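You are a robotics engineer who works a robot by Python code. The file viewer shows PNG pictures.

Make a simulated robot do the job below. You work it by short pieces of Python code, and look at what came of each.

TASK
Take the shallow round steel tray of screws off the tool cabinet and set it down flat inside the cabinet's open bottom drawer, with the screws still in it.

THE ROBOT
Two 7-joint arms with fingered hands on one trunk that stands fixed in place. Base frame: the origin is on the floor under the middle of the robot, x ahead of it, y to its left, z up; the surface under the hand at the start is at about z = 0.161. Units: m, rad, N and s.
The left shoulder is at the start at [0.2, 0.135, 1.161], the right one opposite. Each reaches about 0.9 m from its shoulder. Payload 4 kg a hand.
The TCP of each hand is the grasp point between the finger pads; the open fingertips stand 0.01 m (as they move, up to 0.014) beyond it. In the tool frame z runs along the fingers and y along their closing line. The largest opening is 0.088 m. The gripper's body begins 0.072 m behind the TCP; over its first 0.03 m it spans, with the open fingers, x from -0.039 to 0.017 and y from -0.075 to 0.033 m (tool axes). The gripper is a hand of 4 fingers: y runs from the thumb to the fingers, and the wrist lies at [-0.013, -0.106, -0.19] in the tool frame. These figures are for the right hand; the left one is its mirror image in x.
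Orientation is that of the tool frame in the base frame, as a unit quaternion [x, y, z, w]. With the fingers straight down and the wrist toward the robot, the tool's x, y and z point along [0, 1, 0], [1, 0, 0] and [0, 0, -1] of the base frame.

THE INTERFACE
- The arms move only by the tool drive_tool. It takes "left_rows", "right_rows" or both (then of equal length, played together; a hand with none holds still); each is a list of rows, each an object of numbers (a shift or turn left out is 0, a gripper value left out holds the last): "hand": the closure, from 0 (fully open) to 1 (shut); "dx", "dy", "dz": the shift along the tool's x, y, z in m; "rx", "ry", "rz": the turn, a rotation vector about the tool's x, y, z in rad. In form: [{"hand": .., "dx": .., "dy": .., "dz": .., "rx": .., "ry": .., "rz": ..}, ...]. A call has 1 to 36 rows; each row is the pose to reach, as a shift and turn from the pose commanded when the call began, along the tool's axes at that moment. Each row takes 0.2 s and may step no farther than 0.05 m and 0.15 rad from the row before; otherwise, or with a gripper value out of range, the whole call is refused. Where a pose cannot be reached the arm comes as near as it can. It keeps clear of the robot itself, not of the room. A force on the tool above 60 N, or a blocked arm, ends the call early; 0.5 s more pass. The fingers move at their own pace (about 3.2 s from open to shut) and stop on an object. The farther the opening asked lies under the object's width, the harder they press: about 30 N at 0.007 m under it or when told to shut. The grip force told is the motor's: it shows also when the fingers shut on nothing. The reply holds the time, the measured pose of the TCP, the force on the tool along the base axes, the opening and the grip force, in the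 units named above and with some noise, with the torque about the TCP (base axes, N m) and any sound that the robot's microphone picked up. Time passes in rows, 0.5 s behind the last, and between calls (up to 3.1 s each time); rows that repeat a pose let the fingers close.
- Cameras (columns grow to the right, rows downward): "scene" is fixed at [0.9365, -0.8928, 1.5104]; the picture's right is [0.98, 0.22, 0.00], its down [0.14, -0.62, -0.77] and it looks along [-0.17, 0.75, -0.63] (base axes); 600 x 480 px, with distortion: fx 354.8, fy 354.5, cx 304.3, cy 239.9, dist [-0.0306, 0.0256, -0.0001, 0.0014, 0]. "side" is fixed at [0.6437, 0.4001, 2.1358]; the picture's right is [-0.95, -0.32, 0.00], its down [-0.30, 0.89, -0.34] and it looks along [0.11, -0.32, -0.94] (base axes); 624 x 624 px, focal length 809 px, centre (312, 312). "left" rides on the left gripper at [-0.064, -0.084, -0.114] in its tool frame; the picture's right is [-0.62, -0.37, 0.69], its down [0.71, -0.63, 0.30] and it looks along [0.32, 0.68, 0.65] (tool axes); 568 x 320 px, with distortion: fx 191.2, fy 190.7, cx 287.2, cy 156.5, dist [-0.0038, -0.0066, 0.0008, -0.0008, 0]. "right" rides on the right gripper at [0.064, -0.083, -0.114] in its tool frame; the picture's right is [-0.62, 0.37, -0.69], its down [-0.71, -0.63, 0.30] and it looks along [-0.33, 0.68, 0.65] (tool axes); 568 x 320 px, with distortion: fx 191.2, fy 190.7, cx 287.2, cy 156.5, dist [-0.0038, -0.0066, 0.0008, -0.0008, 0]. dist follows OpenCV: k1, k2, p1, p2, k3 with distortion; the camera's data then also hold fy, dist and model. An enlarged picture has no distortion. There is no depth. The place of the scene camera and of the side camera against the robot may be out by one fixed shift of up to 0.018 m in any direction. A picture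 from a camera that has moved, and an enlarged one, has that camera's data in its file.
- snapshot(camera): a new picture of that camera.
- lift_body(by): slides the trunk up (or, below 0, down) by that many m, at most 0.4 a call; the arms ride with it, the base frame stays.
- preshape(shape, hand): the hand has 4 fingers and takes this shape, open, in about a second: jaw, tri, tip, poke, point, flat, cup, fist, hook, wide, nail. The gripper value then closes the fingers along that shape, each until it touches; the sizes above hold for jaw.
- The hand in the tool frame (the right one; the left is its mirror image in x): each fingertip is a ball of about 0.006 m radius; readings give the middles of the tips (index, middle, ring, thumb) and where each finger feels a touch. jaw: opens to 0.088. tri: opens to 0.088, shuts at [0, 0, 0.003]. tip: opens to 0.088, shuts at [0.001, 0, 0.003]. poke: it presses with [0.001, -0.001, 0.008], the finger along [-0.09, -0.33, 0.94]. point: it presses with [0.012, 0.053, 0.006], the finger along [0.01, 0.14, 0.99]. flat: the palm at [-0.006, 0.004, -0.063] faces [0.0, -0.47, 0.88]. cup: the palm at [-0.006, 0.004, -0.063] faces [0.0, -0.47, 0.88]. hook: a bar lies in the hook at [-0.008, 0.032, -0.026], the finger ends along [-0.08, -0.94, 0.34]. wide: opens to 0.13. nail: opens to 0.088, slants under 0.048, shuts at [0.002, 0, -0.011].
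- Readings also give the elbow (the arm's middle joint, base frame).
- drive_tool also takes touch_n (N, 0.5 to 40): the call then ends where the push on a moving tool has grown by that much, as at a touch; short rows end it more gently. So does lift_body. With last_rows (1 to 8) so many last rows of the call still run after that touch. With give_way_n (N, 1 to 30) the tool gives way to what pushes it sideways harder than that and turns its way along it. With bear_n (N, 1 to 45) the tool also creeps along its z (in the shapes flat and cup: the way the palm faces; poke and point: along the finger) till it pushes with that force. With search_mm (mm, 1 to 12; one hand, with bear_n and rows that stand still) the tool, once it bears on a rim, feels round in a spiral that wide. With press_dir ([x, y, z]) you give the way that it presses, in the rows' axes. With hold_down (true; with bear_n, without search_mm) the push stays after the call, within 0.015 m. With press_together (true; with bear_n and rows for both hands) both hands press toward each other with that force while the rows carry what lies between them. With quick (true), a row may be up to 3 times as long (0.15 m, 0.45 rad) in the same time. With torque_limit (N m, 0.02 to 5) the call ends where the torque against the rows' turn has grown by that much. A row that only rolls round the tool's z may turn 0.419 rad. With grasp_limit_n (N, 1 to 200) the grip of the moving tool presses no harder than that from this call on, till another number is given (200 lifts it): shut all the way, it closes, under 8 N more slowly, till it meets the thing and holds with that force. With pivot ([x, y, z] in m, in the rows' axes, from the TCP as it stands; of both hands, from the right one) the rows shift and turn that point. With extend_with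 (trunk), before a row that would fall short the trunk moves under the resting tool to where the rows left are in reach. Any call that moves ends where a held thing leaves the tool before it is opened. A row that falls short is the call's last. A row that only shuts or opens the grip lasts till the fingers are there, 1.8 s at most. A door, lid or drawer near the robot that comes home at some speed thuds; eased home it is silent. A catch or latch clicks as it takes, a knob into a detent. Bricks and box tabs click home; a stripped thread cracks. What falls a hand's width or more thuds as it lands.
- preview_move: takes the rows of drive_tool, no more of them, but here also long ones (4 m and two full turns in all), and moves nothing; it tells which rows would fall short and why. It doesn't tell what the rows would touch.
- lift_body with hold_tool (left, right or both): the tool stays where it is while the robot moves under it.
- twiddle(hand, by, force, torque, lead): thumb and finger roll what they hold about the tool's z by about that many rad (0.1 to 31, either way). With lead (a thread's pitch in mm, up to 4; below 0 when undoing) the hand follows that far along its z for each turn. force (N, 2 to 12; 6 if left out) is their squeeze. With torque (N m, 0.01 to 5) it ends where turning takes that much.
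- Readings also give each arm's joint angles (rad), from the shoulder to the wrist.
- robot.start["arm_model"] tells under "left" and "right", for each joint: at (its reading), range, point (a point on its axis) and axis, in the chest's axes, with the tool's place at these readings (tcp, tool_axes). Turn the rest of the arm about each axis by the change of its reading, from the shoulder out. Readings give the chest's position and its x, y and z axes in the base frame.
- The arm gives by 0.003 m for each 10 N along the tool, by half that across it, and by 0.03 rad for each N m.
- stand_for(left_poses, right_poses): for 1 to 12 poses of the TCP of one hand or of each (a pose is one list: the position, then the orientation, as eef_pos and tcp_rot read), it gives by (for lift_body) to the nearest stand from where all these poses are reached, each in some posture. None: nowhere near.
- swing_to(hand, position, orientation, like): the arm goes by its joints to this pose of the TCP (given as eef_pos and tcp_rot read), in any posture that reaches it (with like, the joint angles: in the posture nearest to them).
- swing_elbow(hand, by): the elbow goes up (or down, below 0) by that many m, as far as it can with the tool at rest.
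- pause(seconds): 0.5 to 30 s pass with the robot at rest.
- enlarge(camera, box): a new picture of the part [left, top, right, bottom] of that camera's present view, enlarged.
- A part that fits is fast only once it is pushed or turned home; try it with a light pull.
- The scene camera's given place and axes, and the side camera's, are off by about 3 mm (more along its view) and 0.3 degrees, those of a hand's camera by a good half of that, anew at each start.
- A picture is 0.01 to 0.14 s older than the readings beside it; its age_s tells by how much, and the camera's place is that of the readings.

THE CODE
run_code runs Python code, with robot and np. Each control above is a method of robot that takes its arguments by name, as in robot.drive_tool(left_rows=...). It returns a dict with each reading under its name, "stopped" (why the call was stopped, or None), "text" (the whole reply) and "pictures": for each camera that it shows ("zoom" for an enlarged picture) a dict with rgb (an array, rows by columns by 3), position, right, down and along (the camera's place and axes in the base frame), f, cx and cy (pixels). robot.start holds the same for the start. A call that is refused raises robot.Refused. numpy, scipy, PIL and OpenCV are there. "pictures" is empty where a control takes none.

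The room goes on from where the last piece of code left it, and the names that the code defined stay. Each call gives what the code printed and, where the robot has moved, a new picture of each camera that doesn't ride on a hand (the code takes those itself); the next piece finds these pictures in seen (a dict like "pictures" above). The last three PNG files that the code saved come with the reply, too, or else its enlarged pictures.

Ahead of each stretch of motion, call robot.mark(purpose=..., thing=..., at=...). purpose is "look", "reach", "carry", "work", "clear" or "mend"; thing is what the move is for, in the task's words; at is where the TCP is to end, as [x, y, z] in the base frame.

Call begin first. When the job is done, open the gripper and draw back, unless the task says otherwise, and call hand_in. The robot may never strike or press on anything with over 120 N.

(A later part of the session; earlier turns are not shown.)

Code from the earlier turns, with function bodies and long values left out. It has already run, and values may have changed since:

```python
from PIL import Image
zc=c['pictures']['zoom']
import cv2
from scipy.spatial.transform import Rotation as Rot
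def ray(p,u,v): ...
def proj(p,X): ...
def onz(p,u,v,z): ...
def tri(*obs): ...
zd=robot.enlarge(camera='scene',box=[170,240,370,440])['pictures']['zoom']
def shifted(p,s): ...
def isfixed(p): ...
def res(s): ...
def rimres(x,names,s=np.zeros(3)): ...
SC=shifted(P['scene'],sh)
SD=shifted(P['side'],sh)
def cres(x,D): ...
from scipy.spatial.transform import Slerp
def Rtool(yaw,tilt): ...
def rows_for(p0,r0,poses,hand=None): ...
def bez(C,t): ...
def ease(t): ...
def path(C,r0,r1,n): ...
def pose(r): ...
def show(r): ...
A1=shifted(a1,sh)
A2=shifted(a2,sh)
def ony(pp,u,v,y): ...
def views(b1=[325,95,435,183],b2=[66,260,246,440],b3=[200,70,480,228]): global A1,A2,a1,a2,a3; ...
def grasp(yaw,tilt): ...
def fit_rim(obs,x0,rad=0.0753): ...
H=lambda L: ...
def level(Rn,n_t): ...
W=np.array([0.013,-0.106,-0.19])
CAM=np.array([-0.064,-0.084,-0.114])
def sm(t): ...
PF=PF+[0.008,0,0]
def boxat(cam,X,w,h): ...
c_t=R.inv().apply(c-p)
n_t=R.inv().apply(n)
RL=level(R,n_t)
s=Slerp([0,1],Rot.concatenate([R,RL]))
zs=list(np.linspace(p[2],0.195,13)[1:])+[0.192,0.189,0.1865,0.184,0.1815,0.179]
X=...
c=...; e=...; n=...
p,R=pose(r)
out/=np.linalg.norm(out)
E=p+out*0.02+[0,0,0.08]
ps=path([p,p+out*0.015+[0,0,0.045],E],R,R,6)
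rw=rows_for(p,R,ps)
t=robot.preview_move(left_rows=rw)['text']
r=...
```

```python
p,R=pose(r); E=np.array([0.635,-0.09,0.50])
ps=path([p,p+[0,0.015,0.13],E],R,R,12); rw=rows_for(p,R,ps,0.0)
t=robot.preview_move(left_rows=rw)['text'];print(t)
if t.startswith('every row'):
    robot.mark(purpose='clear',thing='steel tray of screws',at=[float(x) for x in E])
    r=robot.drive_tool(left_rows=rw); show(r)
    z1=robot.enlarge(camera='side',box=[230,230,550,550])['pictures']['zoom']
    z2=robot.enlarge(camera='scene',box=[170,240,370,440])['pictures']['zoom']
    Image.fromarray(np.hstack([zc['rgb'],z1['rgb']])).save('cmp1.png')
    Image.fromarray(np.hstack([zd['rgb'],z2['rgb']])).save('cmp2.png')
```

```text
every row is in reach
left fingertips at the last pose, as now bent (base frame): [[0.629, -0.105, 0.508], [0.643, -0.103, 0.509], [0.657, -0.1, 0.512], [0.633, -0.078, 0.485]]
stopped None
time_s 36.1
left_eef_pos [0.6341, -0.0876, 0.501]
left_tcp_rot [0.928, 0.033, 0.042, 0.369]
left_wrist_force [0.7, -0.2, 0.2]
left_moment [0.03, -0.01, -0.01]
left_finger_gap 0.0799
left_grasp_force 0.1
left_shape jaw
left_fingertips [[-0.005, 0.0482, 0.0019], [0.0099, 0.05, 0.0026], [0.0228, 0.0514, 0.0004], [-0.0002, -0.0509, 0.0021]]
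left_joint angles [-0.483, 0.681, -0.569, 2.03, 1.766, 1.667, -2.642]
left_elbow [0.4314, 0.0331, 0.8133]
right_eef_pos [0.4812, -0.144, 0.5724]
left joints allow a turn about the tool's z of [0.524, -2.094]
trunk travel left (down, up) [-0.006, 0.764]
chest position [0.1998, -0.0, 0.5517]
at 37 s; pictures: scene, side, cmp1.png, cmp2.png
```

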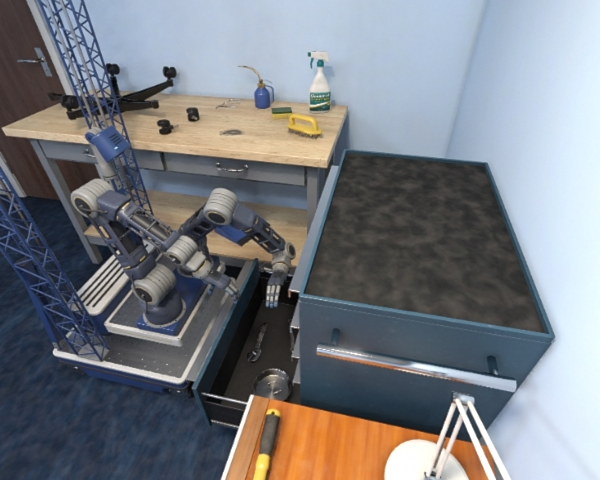

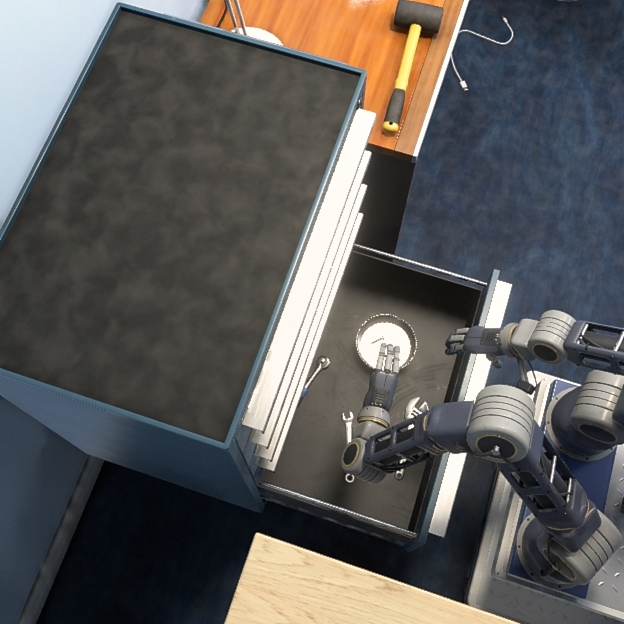

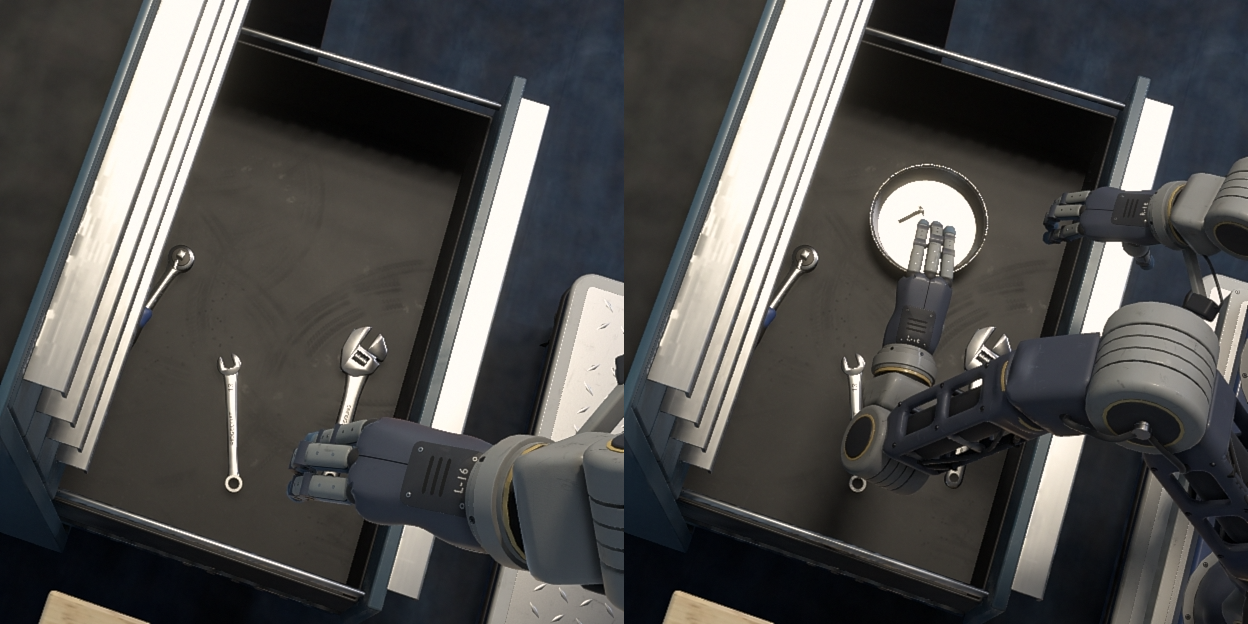

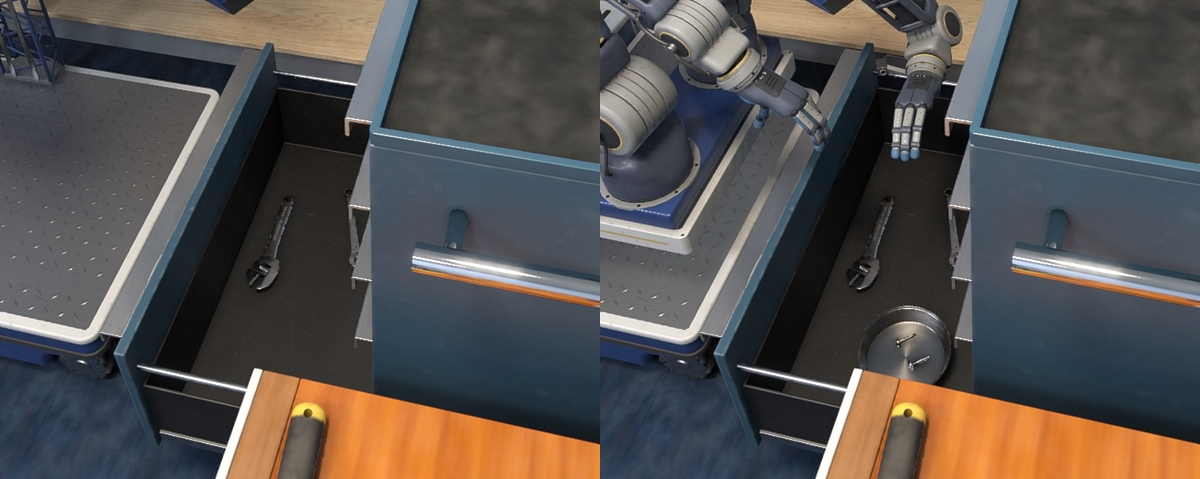

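```python
def shiftof(A,B,box):
    x0,y0,x1,y1=box
    t=cv2.cvtColor(A[y0:y1,x0:x1],cv2.COLOR_RGB2GRAY); s_=cv2.cvtColor(B[y0-8:y1+8,x0-8:x1+8],cv2.COLOR_RGB2GRAY)
    m=cv2.matchTemplate(s_,t,cv2.TM_CCOEFF_NORMED);_,v,_,l=cv2.minMaxLoc(m);return l[0]-8,l[1]-8,round(v,3)
print('adj head',shiftof(zd['rgb'],z2['rgb'],(240,250,285,297)),'adj handle',shiftof(zd['rgb'],z2['rgb'],(272,192,300,230)))
print('ratchet',shiftof(zc['rgb'],z1['rgb'],(165,240,200,280)),'spanner',shiftof(zc['rgb'],z1['rgb'],(213,350,243,390)),'drawer front',shiftof(zc['rgb'],z1['rgb'],(495,70,555,130)))
Image.fromarray(np.hstack([zd['rgb'][185:305,230:310],z2['rgb'][185:305,230:310]])).resize((960,720),Image.LANCZOS).save('cmp3.png')
```

```text
adj head (0, 0, 0.989) adj handle (0, 0, 0.967)
ratchet (0, 0, 0.999) spanner (0, 0, 0.998) drawer front (0, 0, 1.0)
at 37 s; pictures: cmp3.png
```

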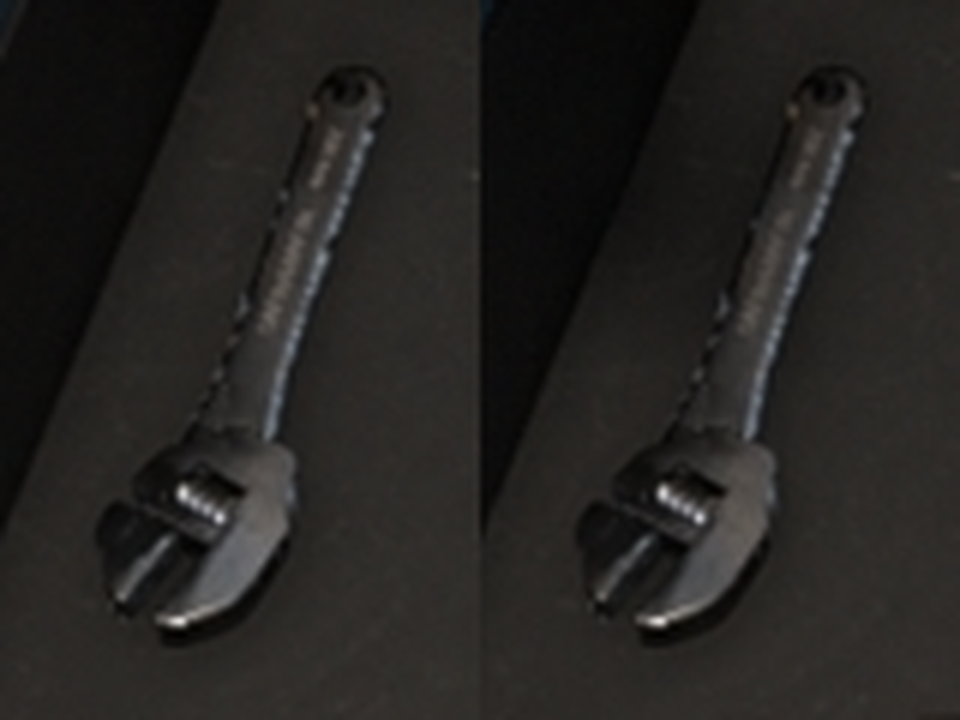

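Request:
hand_in()

```text
Handed in.
```

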